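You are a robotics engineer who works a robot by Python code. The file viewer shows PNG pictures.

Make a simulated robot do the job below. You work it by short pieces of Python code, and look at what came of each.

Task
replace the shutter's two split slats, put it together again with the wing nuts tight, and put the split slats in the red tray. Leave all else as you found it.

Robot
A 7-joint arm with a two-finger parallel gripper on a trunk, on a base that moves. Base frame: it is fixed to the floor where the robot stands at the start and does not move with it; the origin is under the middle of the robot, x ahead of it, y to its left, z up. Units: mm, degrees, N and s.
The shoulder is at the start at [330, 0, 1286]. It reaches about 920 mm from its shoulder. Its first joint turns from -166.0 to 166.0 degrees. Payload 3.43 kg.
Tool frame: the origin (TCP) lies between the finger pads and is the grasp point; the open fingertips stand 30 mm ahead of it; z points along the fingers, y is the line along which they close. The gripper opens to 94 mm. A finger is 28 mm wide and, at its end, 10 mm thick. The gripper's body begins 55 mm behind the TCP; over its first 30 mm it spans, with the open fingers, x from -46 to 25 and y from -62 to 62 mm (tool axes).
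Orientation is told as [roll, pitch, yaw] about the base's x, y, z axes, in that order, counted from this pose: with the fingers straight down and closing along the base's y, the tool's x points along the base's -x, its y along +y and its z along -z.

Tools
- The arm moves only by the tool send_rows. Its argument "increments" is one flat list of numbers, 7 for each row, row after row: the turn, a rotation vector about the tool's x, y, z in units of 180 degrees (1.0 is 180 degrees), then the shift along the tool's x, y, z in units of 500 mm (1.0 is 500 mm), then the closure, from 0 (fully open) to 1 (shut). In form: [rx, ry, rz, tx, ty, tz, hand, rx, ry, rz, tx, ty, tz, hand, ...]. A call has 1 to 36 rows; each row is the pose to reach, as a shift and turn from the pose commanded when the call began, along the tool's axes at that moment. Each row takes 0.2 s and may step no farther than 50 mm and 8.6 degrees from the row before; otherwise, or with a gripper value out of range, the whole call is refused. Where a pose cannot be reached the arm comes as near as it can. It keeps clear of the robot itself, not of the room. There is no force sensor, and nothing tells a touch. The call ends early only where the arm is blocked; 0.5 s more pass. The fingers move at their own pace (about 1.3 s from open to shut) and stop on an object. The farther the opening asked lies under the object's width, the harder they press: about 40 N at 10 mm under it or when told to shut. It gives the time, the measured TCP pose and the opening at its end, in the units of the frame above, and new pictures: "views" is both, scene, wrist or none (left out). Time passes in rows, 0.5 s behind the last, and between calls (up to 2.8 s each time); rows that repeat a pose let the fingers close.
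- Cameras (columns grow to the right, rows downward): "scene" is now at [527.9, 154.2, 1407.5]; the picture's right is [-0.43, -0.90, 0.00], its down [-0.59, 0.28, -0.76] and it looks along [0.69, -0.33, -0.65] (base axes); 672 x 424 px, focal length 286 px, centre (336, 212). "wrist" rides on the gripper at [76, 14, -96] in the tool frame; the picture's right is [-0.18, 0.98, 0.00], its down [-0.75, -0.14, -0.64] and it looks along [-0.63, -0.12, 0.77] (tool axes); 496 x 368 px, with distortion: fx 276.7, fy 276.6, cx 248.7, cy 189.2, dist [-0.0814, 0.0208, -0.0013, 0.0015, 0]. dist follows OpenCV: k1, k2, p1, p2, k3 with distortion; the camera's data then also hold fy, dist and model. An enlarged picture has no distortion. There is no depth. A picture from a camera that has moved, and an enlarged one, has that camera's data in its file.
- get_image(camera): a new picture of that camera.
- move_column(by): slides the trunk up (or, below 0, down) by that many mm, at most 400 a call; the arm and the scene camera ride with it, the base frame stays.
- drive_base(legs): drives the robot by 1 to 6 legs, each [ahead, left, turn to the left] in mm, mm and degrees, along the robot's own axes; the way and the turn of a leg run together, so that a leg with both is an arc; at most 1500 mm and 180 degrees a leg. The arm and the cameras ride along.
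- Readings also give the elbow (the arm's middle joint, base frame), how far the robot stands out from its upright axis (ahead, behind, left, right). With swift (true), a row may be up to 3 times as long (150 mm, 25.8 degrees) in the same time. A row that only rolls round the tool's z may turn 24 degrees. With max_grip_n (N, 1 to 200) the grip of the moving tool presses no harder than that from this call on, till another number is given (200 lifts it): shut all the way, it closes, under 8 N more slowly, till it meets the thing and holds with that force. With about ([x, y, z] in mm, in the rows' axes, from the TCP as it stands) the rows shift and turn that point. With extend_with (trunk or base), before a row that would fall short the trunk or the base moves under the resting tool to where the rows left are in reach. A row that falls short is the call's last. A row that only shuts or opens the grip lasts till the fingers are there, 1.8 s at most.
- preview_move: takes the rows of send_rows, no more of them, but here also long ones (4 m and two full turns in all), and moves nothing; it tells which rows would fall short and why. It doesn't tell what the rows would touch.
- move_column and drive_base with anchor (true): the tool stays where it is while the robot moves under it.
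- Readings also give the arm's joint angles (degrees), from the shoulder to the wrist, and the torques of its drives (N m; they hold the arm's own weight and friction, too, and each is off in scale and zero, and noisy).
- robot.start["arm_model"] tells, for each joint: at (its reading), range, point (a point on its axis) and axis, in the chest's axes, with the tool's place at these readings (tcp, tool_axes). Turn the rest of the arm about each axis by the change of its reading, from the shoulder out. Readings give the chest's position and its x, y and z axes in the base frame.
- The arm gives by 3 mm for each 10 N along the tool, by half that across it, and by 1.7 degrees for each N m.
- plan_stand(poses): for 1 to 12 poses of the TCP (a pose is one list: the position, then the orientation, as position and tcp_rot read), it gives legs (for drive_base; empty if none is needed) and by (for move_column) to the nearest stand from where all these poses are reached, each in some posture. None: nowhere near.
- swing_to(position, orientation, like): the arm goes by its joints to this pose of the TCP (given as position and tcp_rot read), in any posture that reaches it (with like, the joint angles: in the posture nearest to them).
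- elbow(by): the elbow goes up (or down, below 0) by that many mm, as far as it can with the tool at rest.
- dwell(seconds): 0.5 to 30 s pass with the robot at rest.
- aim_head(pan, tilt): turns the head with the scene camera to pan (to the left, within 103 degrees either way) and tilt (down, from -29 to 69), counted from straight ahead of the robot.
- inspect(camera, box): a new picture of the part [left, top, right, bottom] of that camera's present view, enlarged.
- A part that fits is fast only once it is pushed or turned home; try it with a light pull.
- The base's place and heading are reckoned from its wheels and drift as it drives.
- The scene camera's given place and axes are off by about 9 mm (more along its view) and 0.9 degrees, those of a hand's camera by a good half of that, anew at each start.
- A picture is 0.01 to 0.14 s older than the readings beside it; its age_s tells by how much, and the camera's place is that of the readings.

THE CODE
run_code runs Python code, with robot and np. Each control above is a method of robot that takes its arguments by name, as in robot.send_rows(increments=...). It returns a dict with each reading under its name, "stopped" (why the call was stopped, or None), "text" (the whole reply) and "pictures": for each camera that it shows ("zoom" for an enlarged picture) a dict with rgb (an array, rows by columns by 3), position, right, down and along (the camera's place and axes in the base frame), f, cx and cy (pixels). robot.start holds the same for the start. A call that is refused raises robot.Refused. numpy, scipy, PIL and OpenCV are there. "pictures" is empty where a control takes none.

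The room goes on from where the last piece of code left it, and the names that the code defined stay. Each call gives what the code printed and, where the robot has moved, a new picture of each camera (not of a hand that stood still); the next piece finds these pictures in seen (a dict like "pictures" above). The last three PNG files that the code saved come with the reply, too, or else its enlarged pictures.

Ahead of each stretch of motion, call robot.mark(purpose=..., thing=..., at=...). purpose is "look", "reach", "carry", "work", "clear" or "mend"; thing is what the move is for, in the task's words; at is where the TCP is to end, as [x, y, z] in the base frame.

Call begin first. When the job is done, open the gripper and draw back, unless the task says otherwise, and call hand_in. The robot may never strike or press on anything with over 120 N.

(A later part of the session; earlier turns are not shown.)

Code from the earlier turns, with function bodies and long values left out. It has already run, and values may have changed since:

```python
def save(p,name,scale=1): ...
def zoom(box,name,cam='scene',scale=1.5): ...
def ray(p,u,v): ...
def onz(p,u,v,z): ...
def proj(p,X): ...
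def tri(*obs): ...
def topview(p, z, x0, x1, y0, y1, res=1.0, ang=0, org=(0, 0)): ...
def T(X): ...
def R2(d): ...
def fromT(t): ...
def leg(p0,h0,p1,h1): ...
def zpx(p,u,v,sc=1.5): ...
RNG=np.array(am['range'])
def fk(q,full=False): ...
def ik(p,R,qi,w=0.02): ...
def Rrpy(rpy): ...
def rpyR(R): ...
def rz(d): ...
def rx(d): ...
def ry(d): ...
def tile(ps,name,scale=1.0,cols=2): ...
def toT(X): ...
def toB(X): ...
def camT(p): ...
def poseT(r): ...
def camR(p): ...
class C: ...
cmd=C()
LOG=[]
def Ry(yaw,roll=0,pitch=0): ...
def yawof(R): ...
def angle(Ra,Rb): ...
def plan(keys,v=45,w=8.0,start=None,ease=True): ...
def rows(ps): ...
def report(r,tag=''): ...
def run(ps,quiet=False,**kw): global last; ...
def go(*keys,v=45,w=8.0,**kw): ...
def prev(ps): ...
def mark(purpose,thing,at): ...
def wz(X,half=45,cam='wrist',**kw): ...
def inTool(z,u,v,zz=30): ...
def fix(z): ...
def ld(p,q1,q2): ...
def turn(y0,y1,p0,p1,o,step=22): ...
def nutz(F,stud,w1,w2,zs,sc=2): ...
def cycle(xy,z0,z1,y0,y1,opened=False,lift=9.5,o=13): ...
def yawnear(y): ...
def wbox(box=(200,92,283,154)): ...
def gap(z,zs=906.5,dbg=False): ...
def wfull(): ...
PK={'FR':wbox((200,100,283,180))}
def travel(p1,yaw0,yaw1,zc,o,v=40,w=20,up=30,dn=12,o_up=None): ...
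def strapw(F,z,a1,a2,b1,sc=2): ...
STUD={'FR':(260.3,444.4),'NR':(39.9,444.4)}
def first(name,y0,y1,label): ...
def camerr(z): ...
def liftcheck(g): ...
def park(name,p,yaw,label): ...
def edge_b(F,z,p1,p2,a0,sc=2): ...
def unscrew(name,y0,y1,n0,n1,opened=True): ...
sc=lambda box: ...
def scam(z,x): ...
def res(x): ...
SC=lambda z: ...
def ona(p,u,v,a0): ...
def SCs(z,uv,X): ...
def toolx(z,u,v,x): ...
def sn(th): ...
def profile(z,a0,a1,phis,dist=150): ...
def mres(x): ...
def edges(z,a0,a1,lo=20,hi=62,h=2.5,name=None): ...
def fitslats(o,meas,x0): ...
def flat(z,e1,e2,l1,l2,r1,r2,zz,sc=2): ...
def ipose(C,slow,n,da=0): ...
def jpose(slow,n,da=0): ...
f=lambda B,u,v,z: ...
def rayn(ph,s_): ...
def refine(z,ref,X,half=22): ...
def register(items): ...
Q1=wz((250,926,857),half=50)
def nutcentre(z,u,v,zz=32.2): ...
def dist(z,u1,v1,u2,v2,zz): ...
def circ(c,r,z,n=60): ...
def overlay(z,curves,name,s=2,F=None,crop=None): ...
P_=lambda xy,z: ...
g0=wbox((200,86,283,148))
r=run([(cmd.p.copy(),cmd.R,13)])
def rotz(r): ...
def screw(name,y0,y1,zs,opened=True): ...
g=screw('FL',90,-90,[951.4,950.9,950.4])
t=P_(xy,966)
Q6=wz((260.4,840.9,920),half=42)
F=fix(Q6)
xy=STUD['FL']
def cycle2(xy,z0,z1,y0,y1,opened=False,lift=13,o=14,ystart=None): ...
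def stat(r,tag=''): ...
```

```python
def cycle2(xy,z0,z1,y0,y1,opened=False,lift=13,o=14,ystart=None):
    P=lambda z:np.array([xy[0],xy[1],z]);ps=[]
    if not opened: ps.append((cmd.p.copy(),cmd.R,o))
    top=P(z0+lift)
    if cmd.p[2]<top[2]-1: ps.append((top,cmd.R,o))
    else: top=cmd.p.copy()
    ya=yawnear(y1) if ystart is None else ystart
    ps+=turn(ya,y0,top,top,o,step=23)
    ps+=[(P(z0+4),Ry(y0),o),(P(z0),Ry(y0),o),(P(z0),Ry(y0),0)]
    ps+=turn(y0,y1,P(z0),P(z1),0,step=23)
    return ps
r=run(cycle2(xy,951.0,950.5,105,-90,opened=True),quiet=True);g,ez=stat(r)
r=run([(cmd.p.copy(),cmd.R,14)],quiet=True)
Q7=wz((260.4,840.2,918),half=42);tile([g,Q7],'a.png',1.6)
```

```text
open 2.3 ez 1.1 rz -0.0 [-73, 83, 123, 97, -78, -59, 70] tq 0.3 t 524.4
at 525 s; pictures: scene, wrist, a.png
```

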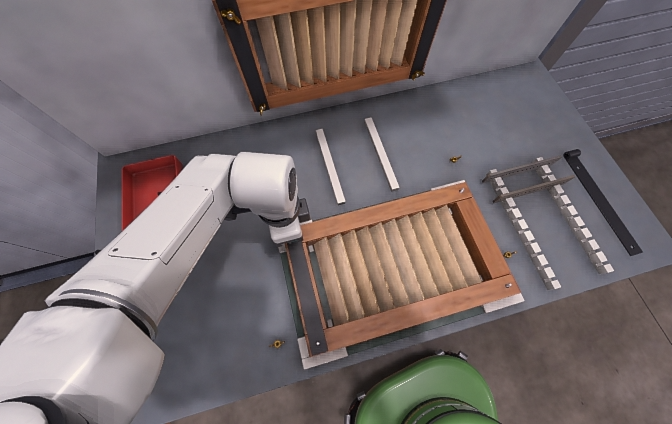

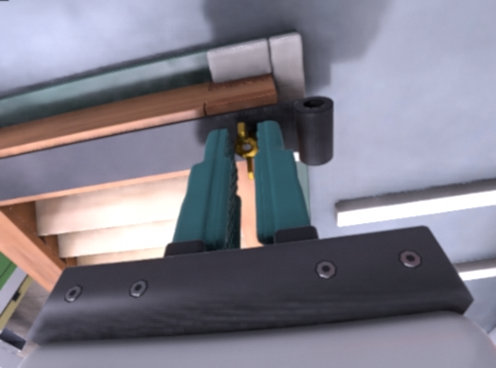

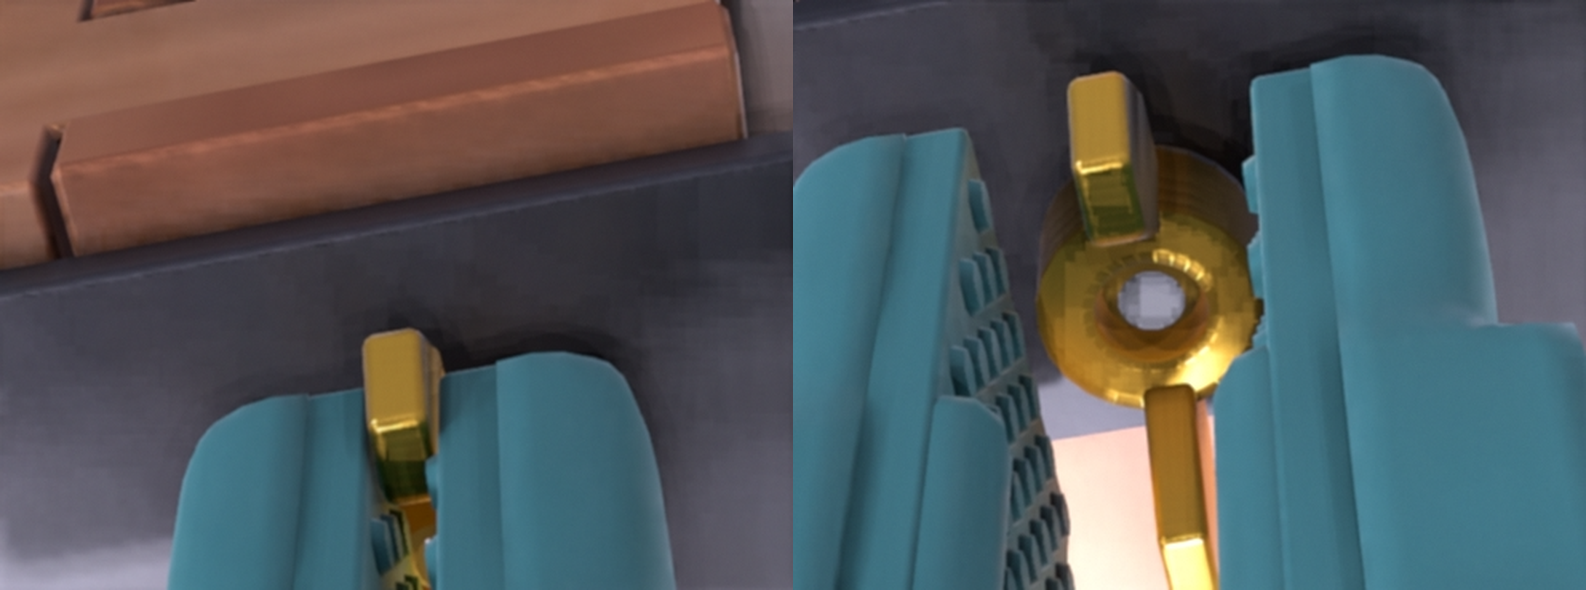

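```python
def screw(name,y0,y1,zs,opened=True):
    xy=STUD[name]
    for i,z in enumerate(zs):
        r=run(cycle2(xy,z,z-0.5,y0,y1,opened=(opened and i==0)),quiet=True)
        g,ez=stat(r,round(z,1))
        if not 1.2<r['opening']<3.2 or abs(rotz(r))>1.2 or ez>4: print('resists');break
    return g
g=screw('FL',90,-90,[950.5,950.0,949.5,949.0]);save(g,'a.png',1.5)
```

```text
950.5 open 2.2 ez 0.5 rz -0.1 [-74, 81, 121, 97, -76, -61, 70] tq 0.37 t 530.8
950.0 open 2.2 ez 1.9 rz -0.3 [-74, 82, 122, 97, -76, -60, 70] tq 0.41 t 537.0
949.5 open 2.2 ez 0.3 rz -0.3 [-73, 83, 123, 97, -78, -59, 70] tq 0.41 t 543.1
949.0 open 2.2 ez 0.2 rz -0.4 [-74, 81, 121, 97, -76, -61, 70] tq 0.24 t 549.5
at 549 s; pictures: scene, wrist, a.png
```

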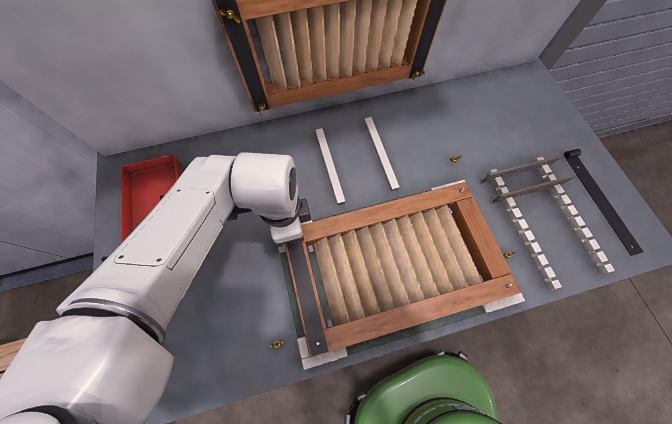

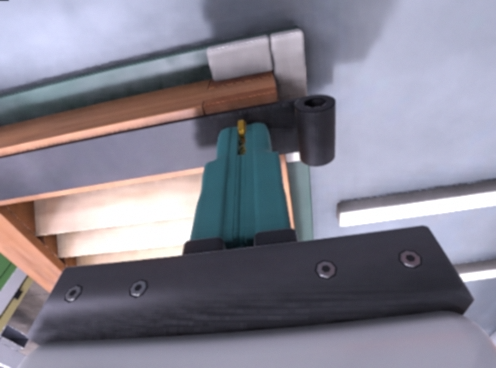

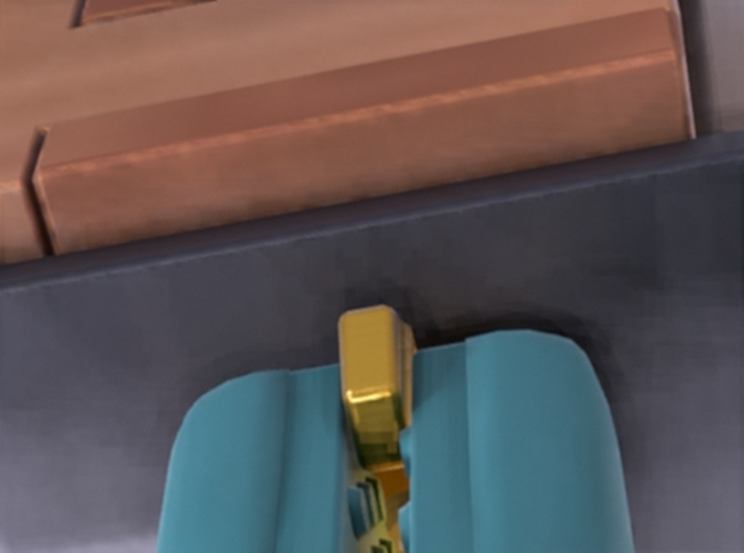

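```python
def tight_step(y0,y1,dz=0):
    r=run(turn(y0,y1,cmd.p.copy(),cmd.p+[0,0,dz],0,step=20),quiet=True)
    print('yaw',y1,'open',r['opening'],'rz %.1f'%rotz(r),'tq',r['joint torques'][6],'t',r['clock']);return r
r=run(cycle2(xy,948.4,948.1,90,-20,ystart=-90),quiet=True);g,ez=stat(r)
if r['opening']<2.8 and abs(rotz(r))<0.9:
    r=tight_step(-20,-90,-0.2);g,ez=stat(r)
save(g,'a.png',1.5)
```

```text
open 2.2 ez 0.7 rz -0.0 [-78, 75, 115, 97, -71, -68, 2] tq 0.41 t 555.0
yaw -90 open 2.2 rz -0.0 tq 0.41 t 556.4
 open 2.2 ez 0.6 rz -0.0 [-73, 82, 122, 97, -77, -60, 70] tq 0.41 t 556.4
at 556 s; pictures: scene, wrist, a.png
```

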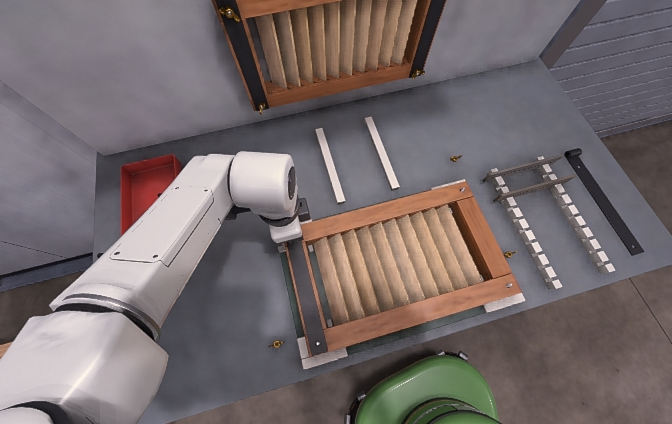

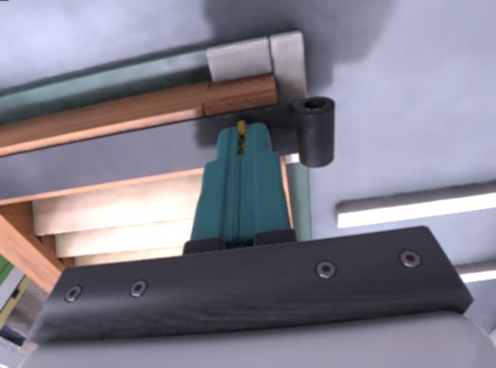

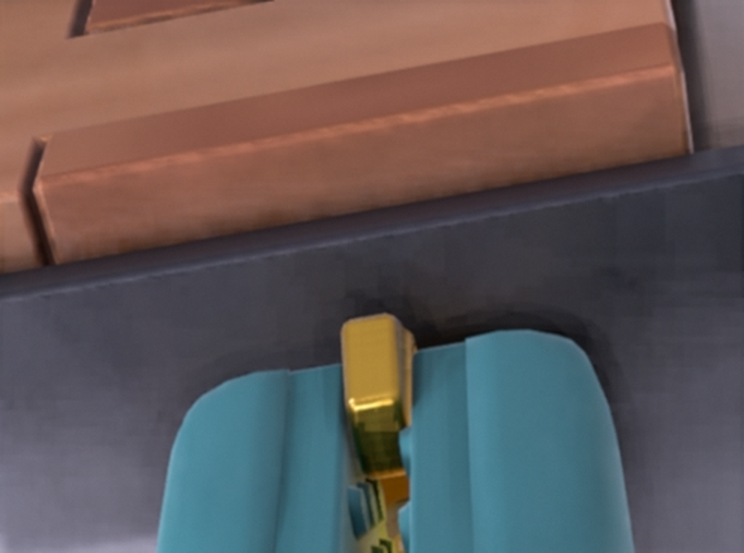

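```python
print(last['text'].split('joints allow')[1][:60])
r=tight_step(-90,-130,-0.1)
if r['opening']<2.8 and abs(rotz(r))<0.9 and r['joint torques'][6]<0.6:
    r=tight_step(-130,-165,-0.1)
g,ez=stat(r);save(g,'a.png',1.5)
```

```text
a turn about the tool's z of: [40.0, -290.0]
trunk travel l
yaw -130 open 2.3 rz 0.3 tq 0.51 t 557.3
yaw -165 open 2.3 rz 0.9 tq 1.0 t 558.2
 open 2.3 ez 0.7 rz 0.9 [-72, 84, 124, 97, -79, -57, 143] tq 1.0 t 558.2
at 558 s; pictures: scene, wrist, a.png
```

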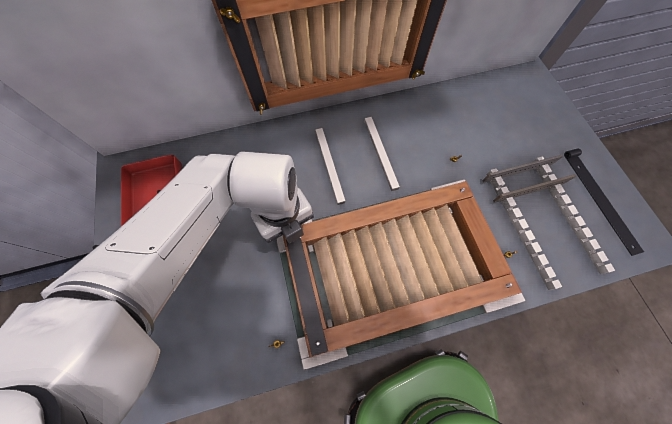

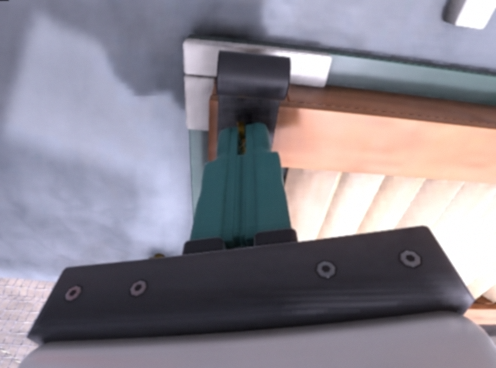

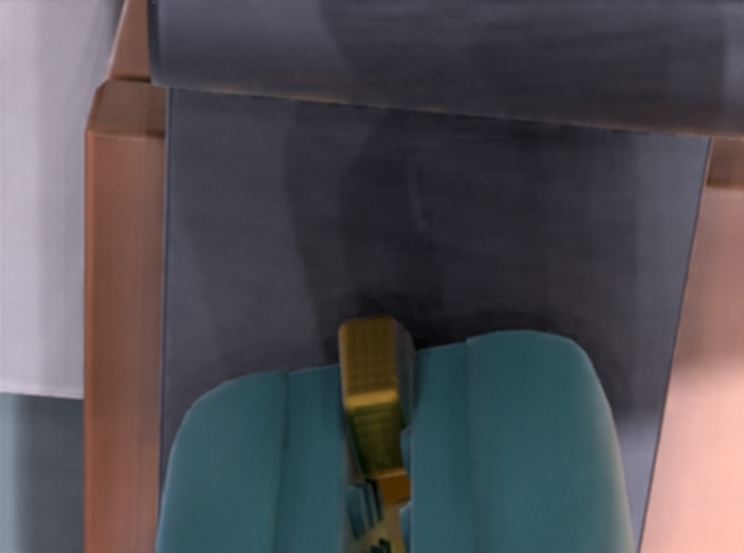

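```python
for i in range(0,14): print(i,LOG[i][0],round(yawof(LOG[i][1])),LOG[i][2],LOG[i][3]['opening'],LOG[i][3]['joint torques'][6])
print(last['text'])
print(RNG)
print(robot.preview_move(increments=rows(turn(-165,-180,cmd.p,cmd.p,0,step=10)))['text'])
```

```text
0 [ 260.  448. 1010.] -90 48.0 50.2 0.37
1 [258.5 439.  965. ] -90 14.0 14.2 0.38
2 [260.1 444.2 950.5] -90 14.0 14.2 0.35
3 [259.8 443.  948.5] -90 0 2.3 0.4
4 [259.8 443.  949. ] 90 0 2.2 0.27
5 [259.8 443.  949. ] 90 14 14.2 0.36
6 [260.3 444.4 949.7] 90 0 2.3 0.35
7 [260.3 444.4 950.2] 90 0 2.3 0.24
8 [260.3 444.4 950.7] 90 0 2.3 0.36
9 [260.3 444.4 951.2] 90 0 2.3 0.3
10 [260.3 444.4 951.2] 90 13 13.3 0.36
11 [260.3 444.4 953.2] 90 0 2.1 0.37
12 [260.3 444.4 953.7] 90 0 2.1 0.35
13 [260.3 444.4 954.2] 90 0 2.1 0.21
clock: 558.2
position: [1449.7, 2.9, 948.2]
tcp_rot: [0.2, -0.2, 143.1]
opening: 2.3
joint angles: [-72.0, 84.0, 124.1, 96.8, -78.7, -57.3, 143.2]
joint torques: [1.35, 16.54, -5.5, 1.14, -0.24, -0.26, 1.0]
elbow: [1398.3, 273.7, 1337.8]
joints allow a turn about the tool's z of: [0.0, -360.0]
trunk travel left (down, up): [-594.0, 16.0]
robot x, y, heading: [821.6, 354.6, -43.8]
stands out: [800.0, 450.0, 410.0, 342.0]
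chest position: [1063.0, 127.1, 1398.3]
chest axes: [[0.7223, -0.6916, -0.0001], [0.6916, 0.7223, -0.0001], [0.0001, 0.0, 1.0]]
head pan, tilt: [-24.9, 68.7]
[[-164.  164.]
 [ -66.  124.]
 [-147.  147.]
 [   2.  147.]
 [-164.  164.]
 [-115.  115.]
 [-172.  172.]]
every row is in reach
at 558 s; pictures: scene, wrist
```

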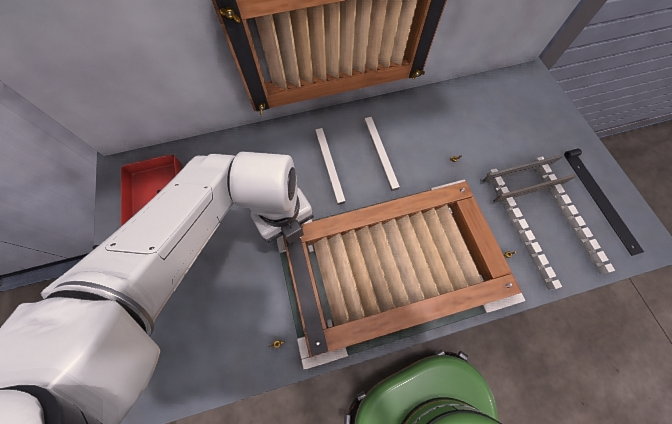

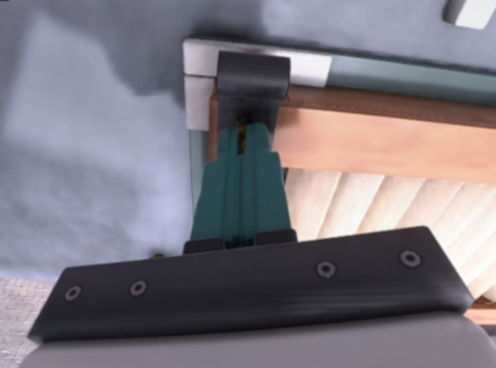

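```python
r=tight_step(-165,-178,0);g,ez=stat(r);save(g,'a.png',1.5)
```

```text
yaw -178 open 2.7 rz 1.3 tq 1.1 t 559.0
 open 2.7 ez 0.5 rz 1.3 [-73, 82, 122, 97, -77, -59, 156] tq 1.1 t 559.0
at 559 s; pictures: scene, wrist, a.png
```

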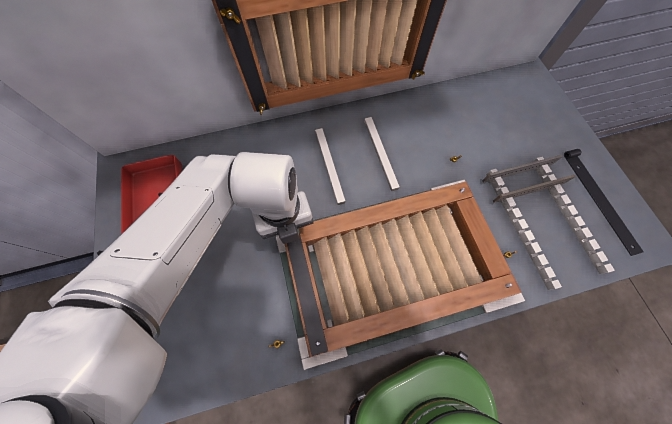

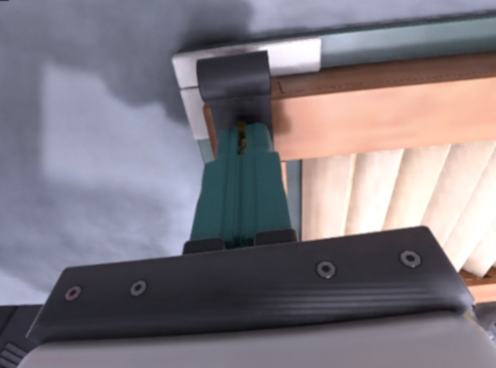

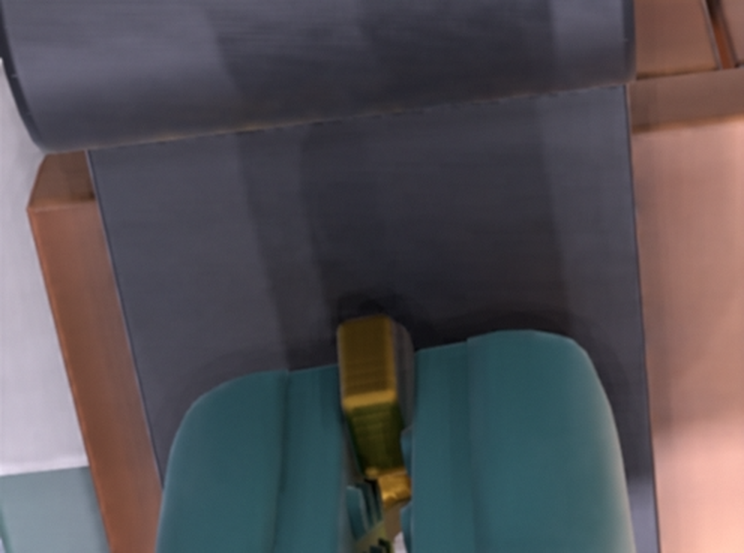

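```python
r=tight_step(-178,-185,0);g,ez=stat(r);save(g,'a.png',1.5)
```

```text
yaw -185 open 2.6 rz 1.4 tq 1.19 t 559.7
 open 2.6 ez 0.6 rz 1.4 [-73, 83, 123, 97, -77, -59, 163] tq 1.19 t 559.7
at 560 s; pictures: scene, wrist, a.png
```

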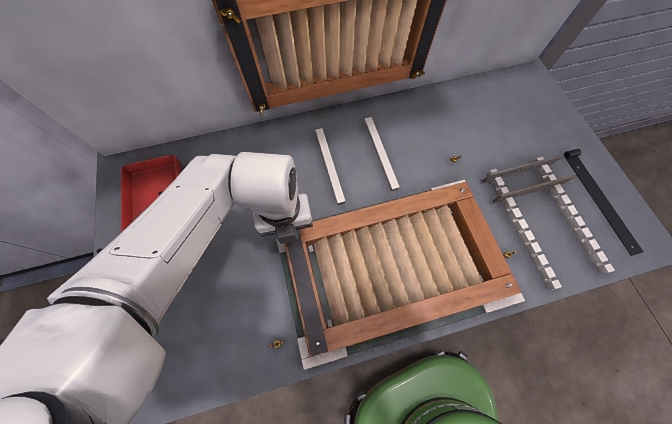

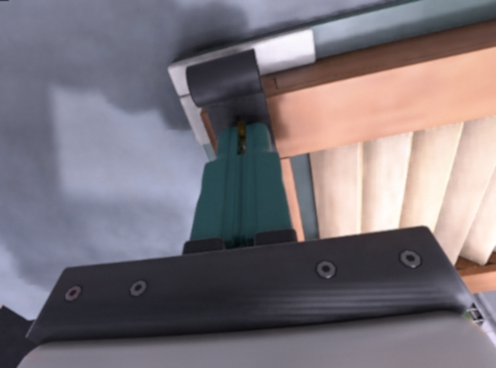

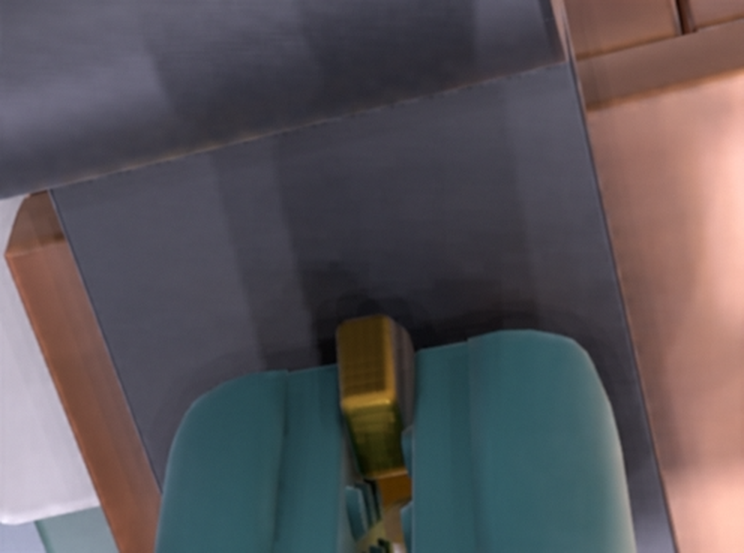

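```python
idx=[i for i,e in enumerate(LOG) if abs(e[0][0]-40.2)<1.5 and abs(e[0][1]-840)<2.5]
for i in idx: print(i,LOG[i][0],round(yawof(LOG[i][1])),LOG[i][2],poseT(LOG[i][3])[0]-LOG[i][0],np.round(LOG[i][3]['joint angles']).astype(int).tolist(),LOG[i][3]['text'].split("tool's z of:")[1][:18].split('\n')[0])
print(onz(fix(PK['NL']),PK['NL']['cx'],PK['NL']['cy'],856.6),PK['NL']['cmd'][0]);save(PK['NL'],'a.png',1.5)
```

```text
46 [ 40. 842. 964.] -90 14 [-0.58 -2.27  2.3 ] [-103, 91, 135, 124, -62, -53, 70]  [30.0, -300.0]
47 [ 40.2 840.3 948.7] -90 0 [-1.78 -0.57  1.6 ] [-102, 89, 136, 122, -61, -53, 69]  [30.0, -300.0]
48 [ 40.2 840.3 949.2] 90 0 [-2.18 -0.77  1.5 ] [-139, 50, 115, 125, -44, -95, -74]  [210.0, -120.0]
49 [ 40.2 840.3 949.2] 90 13 [-2.22 -0.48  1.2 ] [-139, 50, 115, 125, -44, -95, -74]  [210.0, -120.0]
50 [ 40.2 840.  949.7] 90 0 [-2.09 -1.17  2.4 ] [-140, 49, 115, 125, -44, -96, -73]  [210.0, -120.0]
51 [ 40.2 840.  950.2] 90 0 [-2.11 -1.53  1.5 ] [-140, 50, 115, 124, -44, -96, -73]  [210.0, -120.0]
52 [ 40.2 840.  950.7] 90 0 [-0.12  0.1   1.9 ] [-139, 50, 114, 124, -44, -96, -73]  [210.0, -120.0]
53 [ 40.2 840.  951.2] 90 0 [-1.83 -0.99  2.1 ] [-139, 50, 114, 125, -44, -96, -73]  [210.0, -120.0]
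54 [ 40.2 840.  951.7] 90 0 [-2.1  -0.53  1.9 ] [-139, 50, 115, 125, -45, -96, -74]  [210.0, -120.0]
55 [ 40.2 840.  952.2] 90 0 [-1.4  -0.43  2.2 ] [-139, 50, 114, 125, -45, -96, -74]  [210.0, -120.0]
56 [ 40.2 840.  952.7] 90 0 [-1.38 -0.57  3.3 ] [-139, 50, 114, 125, -45, -96, -74]  [210.0, -120.0]
57 [ 40.2 840.  953.2] 90 0 [-1.3  -0.13  2.4 ] [-140, 50, 114, 125, -44, -97, -73]  [210.0, -120.0]
58 [ 40.2 840.  955.1] 90 0 [-1.38 -0.57  1.2 ] [-139, 50, 114, 125, -45, -96, -74]  [210.0, -120.0]
59 [ 40.2 840.  955.6] 90 0 [-1.34 -0.85  0.4 ] [-139, 50, 114, 125, -44, -96, -73]  [210.0, -120.0]
60 [ 40.2 840.  958.6] 90 0 [-0.99 -1.37  2.2 ] [-138, 51, 114, 126, -46, -96, -75]  [210.0, -120.0]
[ 64.63 954.46 856.6 ] [ 60.  925.  888.5]
at 560 s; pictures: a.png
```

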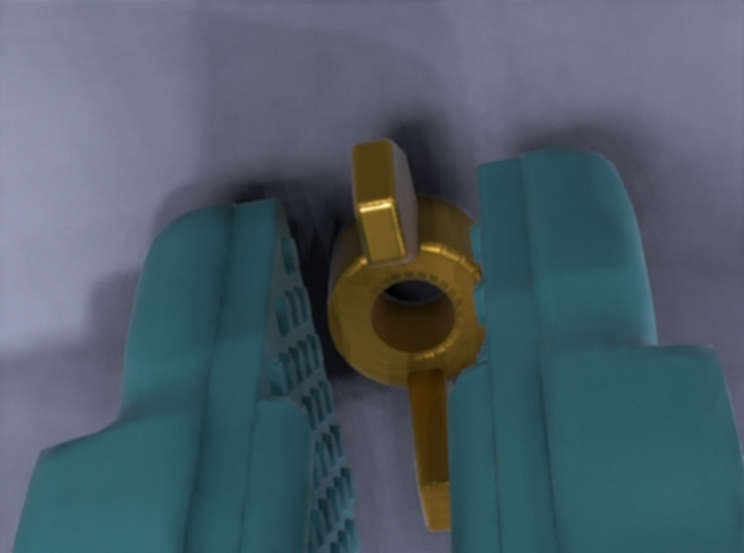

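```python
mark('clear','far-left wing nut',P_(xy,975))
run([(cmd.p.copy(),cmd.R,14)],quiet=True)
QF=wz((260.4,840.2,916),half=42)
t=np.array([60,925.5,900]);mark('reach','near-left wing nut',[60,925.5,888.8])
ps=travel(t,-185,90,972,14,v=30,w=22)
print(len(ps),robot.preview_move(increments=rows(ps))['text'])
run(ps,swift=True)
Q8=wz((60,925,858),half=42);save(QF,'b.png',1.5);save(Q8,'a.png',2);print(camerr(Q8))
```

```text
21 would fall short: row 12, 13, 14, 15, 16, 17, 18, 19, 20, 21 (row 12: the arm would meet the robot's body; short by 8.0 mm and 160.0 degrees; another posture of the arm reaches the last pose; with extend_with the robot looks for a place from which the rows are in reach)
 t 565.0 cmd [ 60.  925.5 900. ] err [-0.71 -0.55 -0.1 ] rot [-0.  -0.1  0. ] open 14.3 q [-128, 51, 108, 104, -48, -86, -65] chz 1397.8 
[-1.46  0.05 -0.99]
at 565 s; pictures: scene, wrist, b.png, a.png
```

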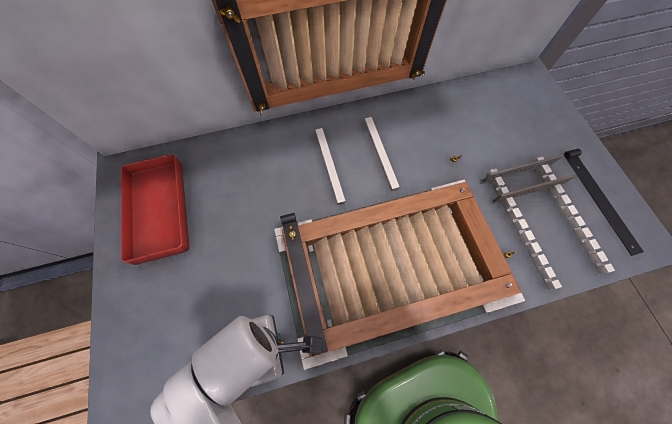

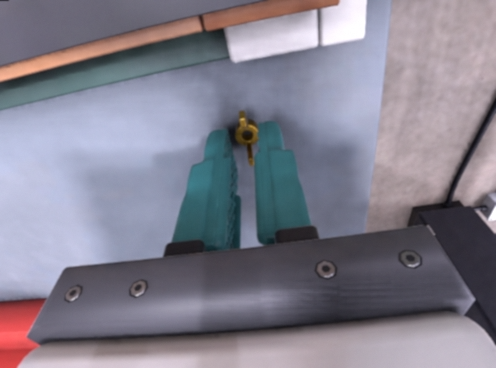

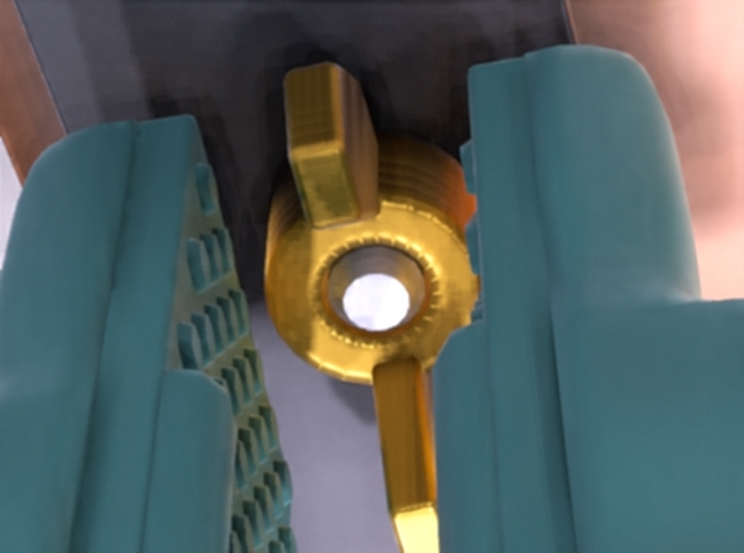

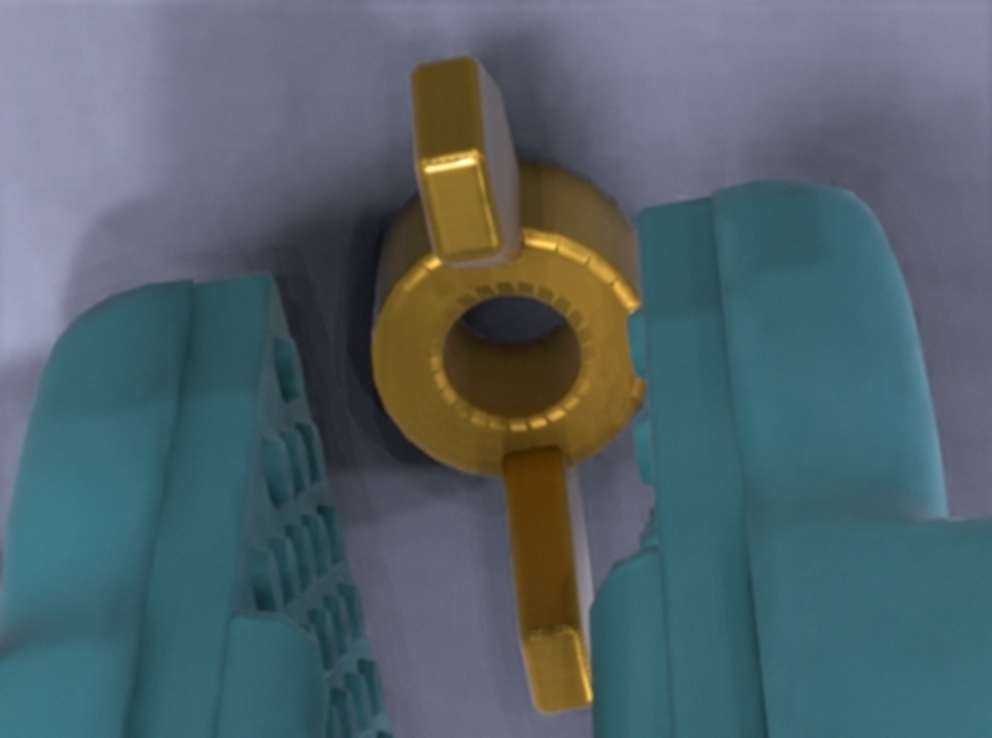

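```python
c=onz(fix(Q8),513/2,357/2,856.6);print(c)
assert np.linalg.norm(c[:2]-[60,925.5])<2.5
p=np.array([c[0],c[1]+0.4,888.8])
ps=plan([(p+[0,0,4],None,14,8),(p,None,14,4)])+[(p,cmd.R,0)]
run(ps);Q9=wbox((200,86,283,148))
assert 1.2<last['opening']<3.6
t=np.array([40.2,840.0,974]);mark('carry','near-left wing nut',[40.2,840.0,952])
ps=plan([(p+[0,0,10],None,None,10),((p[0]-1,p[1]-1,955),None,None,30),((51,890,982),None,None,30),((41,848,980),None,None,25),(t,None,None,10)])
run(ps)
Q10=wz((40.2,840,912),half=30);c=STUD['NL']
overlay(Q10,[(circ(c,2.9,908.4),(255,0,0)),(circ(c,2.0,917.4),(0,255,0))],'a.png');save(Q9,'b.png',1.5);print(camerr(Q10))
```

```text
[ 59.83 925.32 856.6 ]
 t 566.4 cmd [ 59.83 925.72 888.8 ] err [-0.29 -2.09  1.2 ] rot [0. 0. 0.] open 2.4 q [-128, 51, 109, 103, -47, -84, -65] chz 1398.3 
 t 568.7 cmd [ 40.2 840.  974. ] err [-0.71 -1.83  1.5 ] rot [0. 0. 0.] open 2.3 q [-136, 54, 113, 127, -49, -96, -78] chz 1398.3 
[-1.87 -1.14  0.78]
at 569 s; pictures: scene, wrist, a.png, b.png
```

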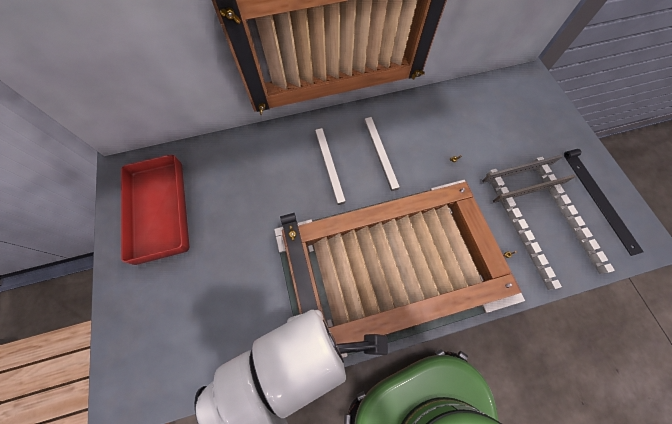

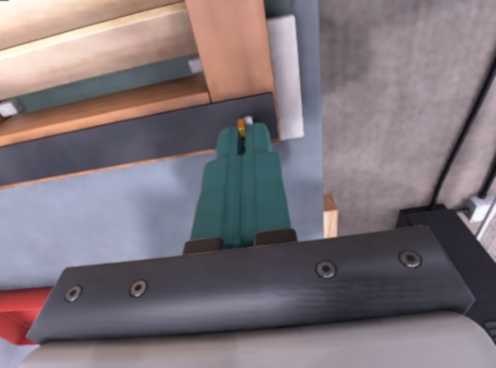

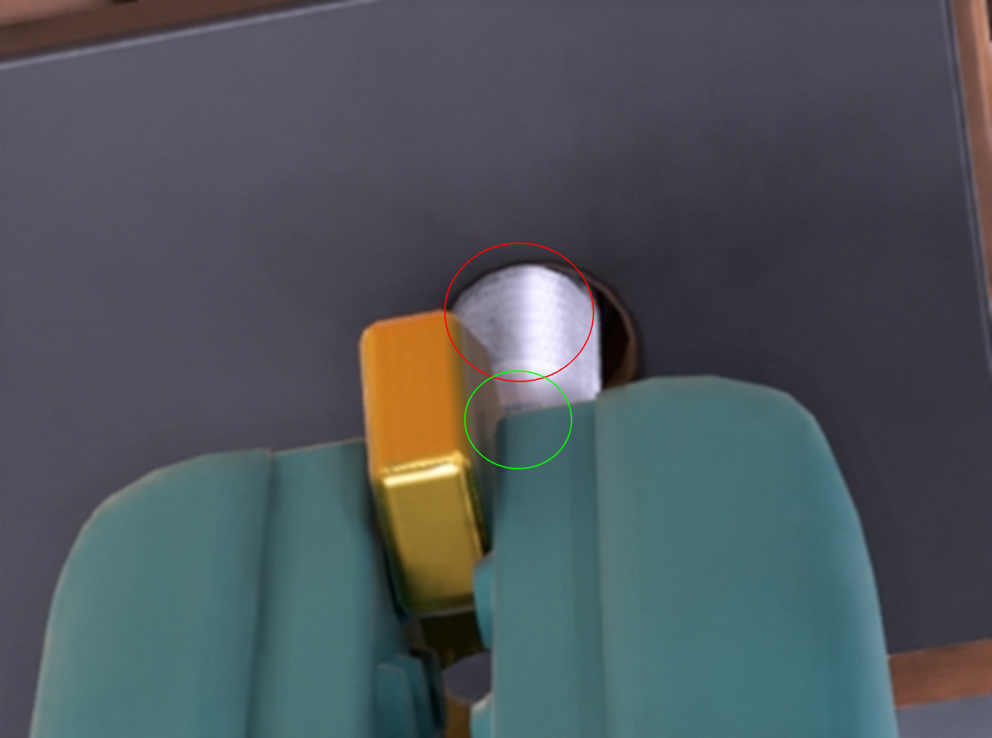

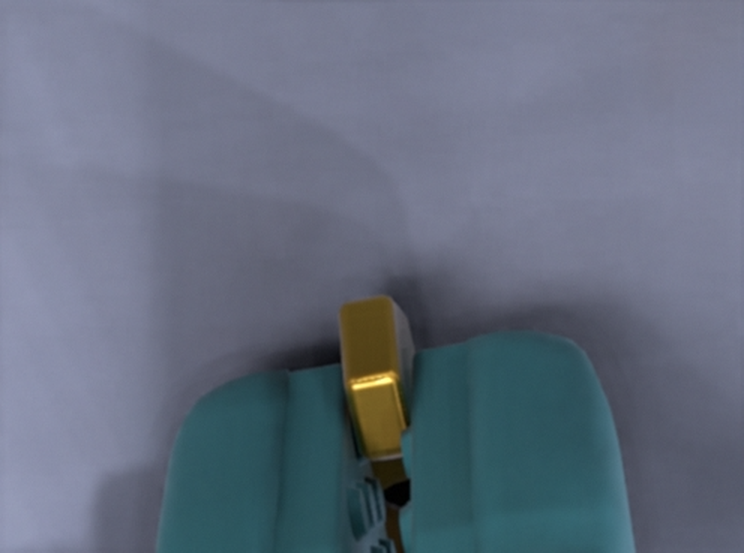

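```python
print(inTool(Q9,372/1.5,380/1.5,23.2),inTool(g0,374/1.5,404/1.5,23.2))
mark('work','near-left wing nut',P_(STUD['NL'],948))
go(((40.05,842.3,962),None,0,7))
Q11=wz((40.2,840,912),half=30);c=(40.05,841.3)
overlay(Q11,[(circ(c,2.9,908.4),(255,0,0)),(circ(c,2.0,917.4),(0,255,0))],'a.png');print(camerr(Q11))
def edge_b_at(z,pts,zz=908.4):
    return [onz(fix(z),u/2,v/2,zz).round(2).tolist() for u,v in pts]
print(edge_b_at(Q10,[(10,66),(360,2),(892,655)]))
```

```text
[15.6   0.28 23.2 ] [14.16  0.1  23.2 ]
 t 569.4 cmd [ 40.05 842.3  962.  ] err [-1.04 -0.13 -0.3 ] rot [0. 0. 0.] open 2.3 q [-136, 54, 114, 125, -48, -94, -77] chz 1398.3 
[-0.8  -1.77  0.01]
[[57.1, 826.71, 908.4], [43.65, 826.73, 908.4], [27.92, 857.76, 908.4]]
at 569 s; pictures: scene, wrist, a.png
```

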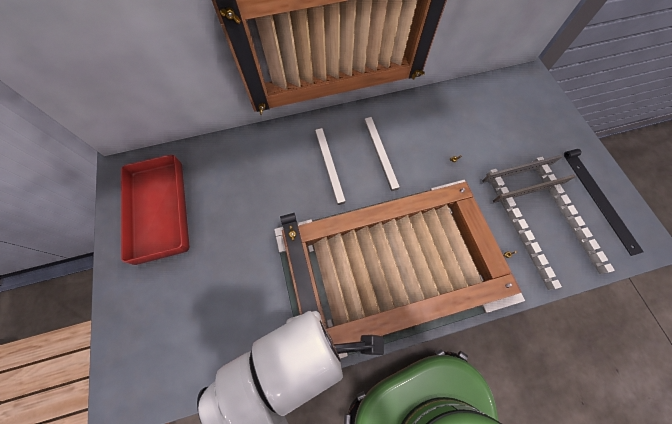

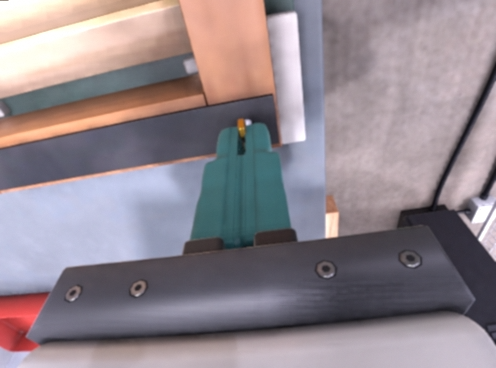

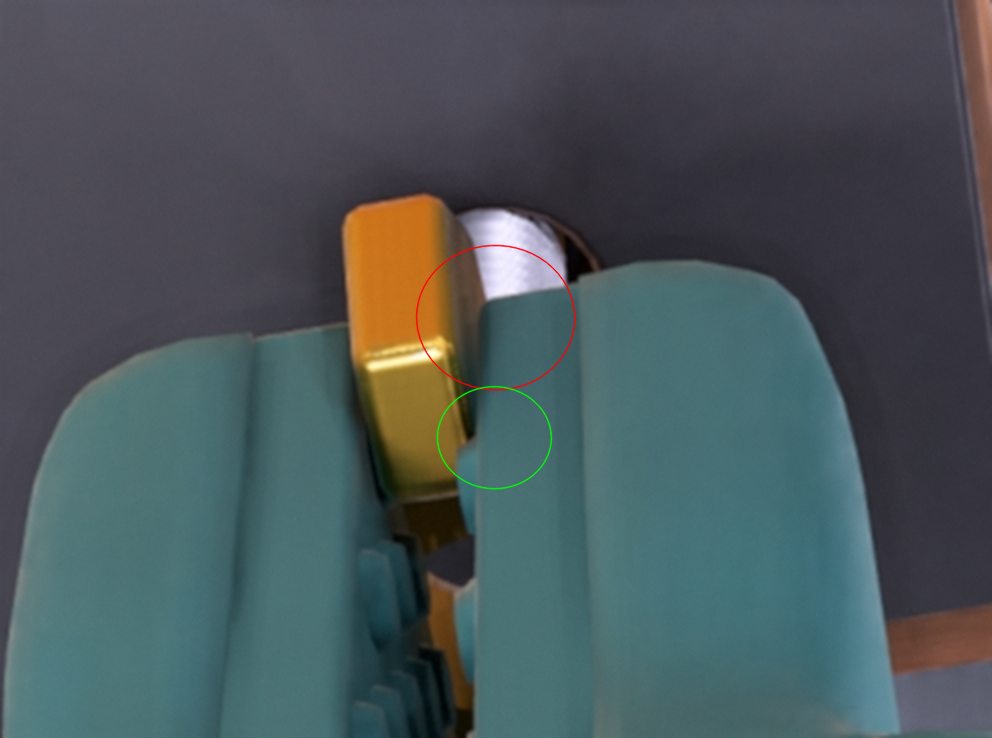

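```python
STUD['NL']=(40.4,840.3);xy=STUD['NL']
def first_stroke(xy,off,z0,y0,y1):
    """nut's axis stays at xy; off = nut's place in the tool (x,y)"""
    ps=turn(y0,y1,P_(xy,z0),P_(xy,z0-0.4),0,step=20)
    return [(p-R@np.array([off[0],off[1],0]),R,o) for p,R,o in ps]
off=(0.8,0);q=P_(xy,0)-Ry(90)@np.array([0.8,0,0])
ga=wbox((200,86,283,148))
go((q+[0,0,957.5],None,0,5),(q+[0,0,952],None,0,2.5))
gb=wbox((200,86,283,148));print(gap(ga),gap(gb),camerr(gb))
assert (gap(ga)[0]-gap(gb)[0])>7
r=run(first_stroke(xy,off,951.6,90,-90),swift=True);g,ez=stat(r)
r=run([(cmd.p.copy(),cmd.R,14)],quiet=True)
Q12=wz((40.4,840.3,918),half=42);tile([g,Q12],'a.png',1.6)
```

```text
t 570.5 cmd [ 40.4 841.1 952. ] err [-1.98 -1.87  2.9 ] rot [0. 0. 0.] open 2.3 q [-136, 54, 115, 125, -47, -93, -76] chz 1398.4 
(np.float64(29.488684607224968), np.float64(17.57676935812856)) (np.float64(18.060485299366746), np.float64(16.894917078271533)) [-1.   -0.37  3.17]
 t 572.9 cmd [ 40.4 839.5 951.2] err [-1.69 -1.37  3.2 ] rot [-0.2 -0.   0.2] open 2.3 q [-103, 90, 135, 123, -61, -54, 69] chz 1396.4 
 open 2.3 ez 2.8 rz 0.2 [-103, 90, 135, 123, -61, -54, 69] tq 0.43 t 572.9
at 574 s; pictures: scene, wrist, a.png
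```

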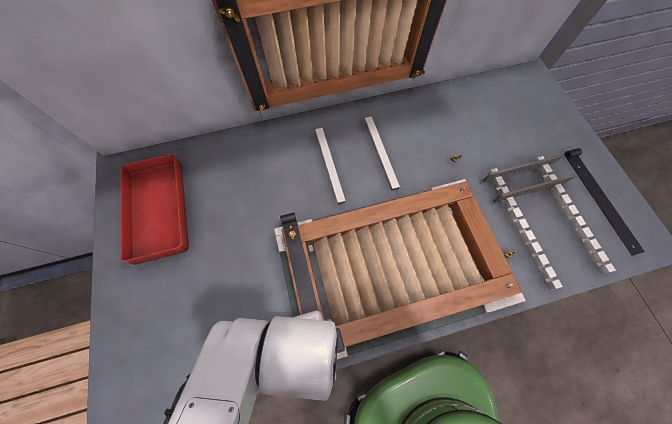

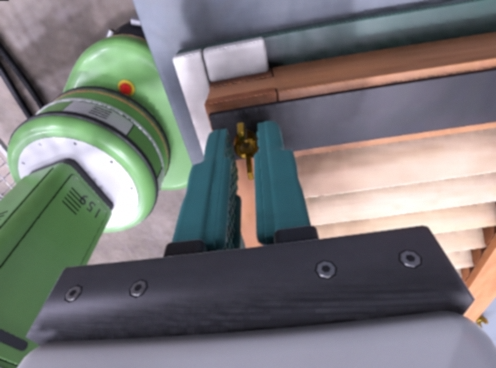

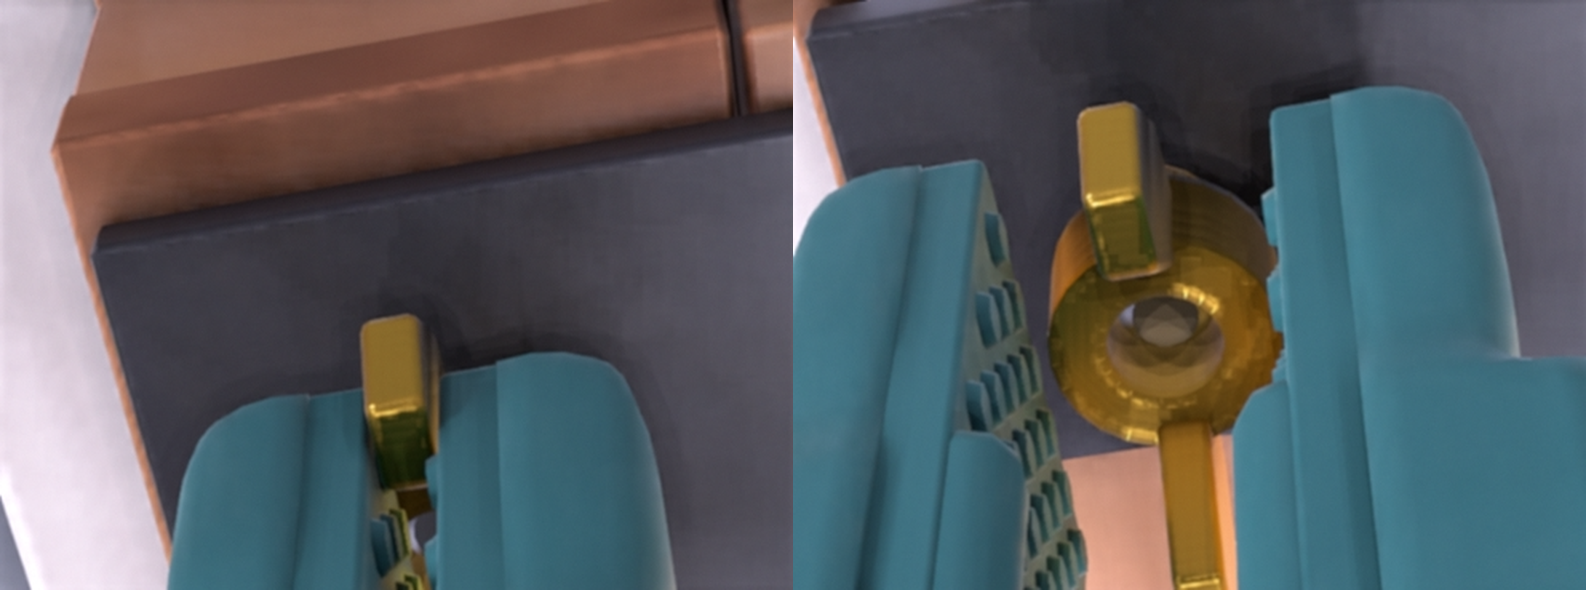

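```python
g=screw('NL',90,-90,[952.2-0.5*k for k in range(8)]);save(g,'a.png',1.5)
```

```text
952.2 open 2.2 ez 0.2 rz 0.1 [-104, 88, 135, 122, -60, -55, 70] tq 0.46 t 579.4
951.7 open 2.2 ez 0.3 rz -0.2 [-103, 89, 135, 123, -61, -54, 70] tq 0.45 t 585.6
951.2 open 2.2 ez 0.6 rz -0.1 [-103, 89, 135, 123, -60, -54, 69] tq 0.41 t 592.3
950.7 open 2.2 ez 0.6 rz -0.1 [-102, 89, 136, 122, -61, -53, 69] tq 0.29 t 598.4
950.2 open 2.2 ez -0.4 rz -0.1 [-104, 88, 135, 122, -60, -55, 70] tq 0.46 t 604.7
949.7 open 2.2 ez 1.9 rz 0.0 [-102, 90, 136, 123, -61, -52, 68] tq 0.39 t 610.9
949.2 open 2.2 ez 1.7 rz -0.3 [-103, 88, 135, 122, -60, -54, 70] tq 0.45 t 617.2
948.7 open 2.2 ez 0.5 rz -0.3 [-103, 89, 135, 123, -61, -54, 70] tq 0.3 t 623.6
at 624 s; pictures: scene, wrist, a.png
```

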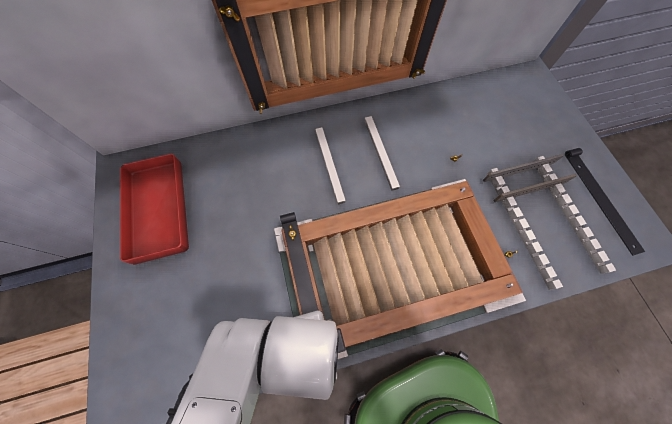

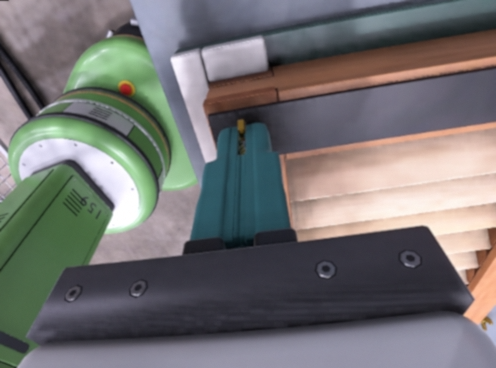

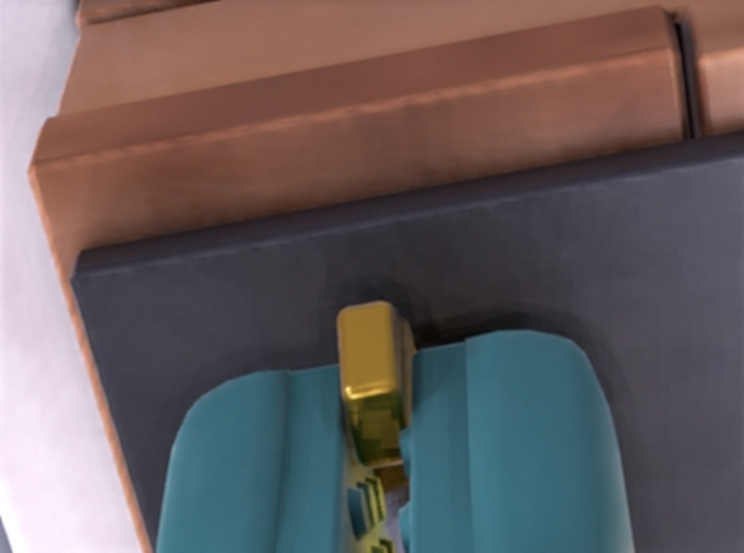

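```python
g=screw('NL',90,-90,[948.1],opened=False)
r=last
if r['opening']<2.5 and abs(rotz(r))<0.7:
    r=run(cycle2(xy,947.5,947.3,90,10,ystart=-90),quiet=True);g,ez=stat(r)
save(g,'a.png',1.5)
```

```text
948.1 open 2.2 ez 1.3 rz 0.2 [-103, 89, 136, 122, -61, -54, 69] tq 0.37 t 629.9
 open 2.7 ez 1.7 rz 1.0 [-122, 71, 123, 123, -56, -75, -13] tq 1.0 t 635.2
at 635 s; pictures: scene, wrist, a.png
```

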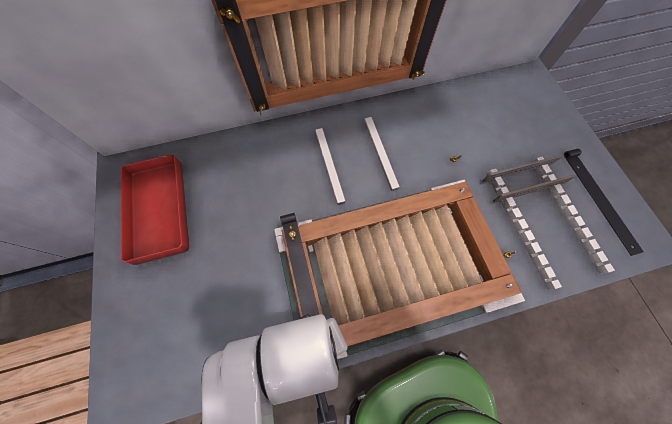

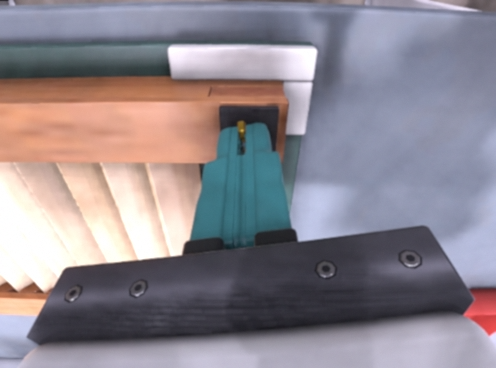

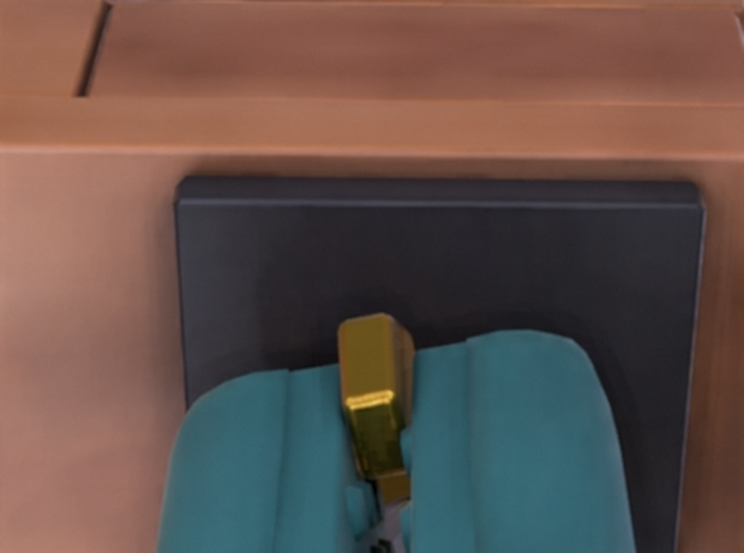

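```python
r=tight_step(10,-10)
if r['opening']<3.1 and r['joint torques'][6]<1.35:
    r=tight_step(-10,-20)
g,ez=stat(r);save(g,'a.png',1.5)
```

```text
yaw -10 open 2.4 rz 1.7 tq 1.29 t 635.9
yaw -20 open 2.7 rz 1.9 tq 1.5 t 636.7
 open 2.7 ez 1.6 rz 1.9 [-116, 76, 126, 123, -58, -69, 10] tq 1.5 t 636.7
at 637 s; pictures: scene, wrist, a.png
```

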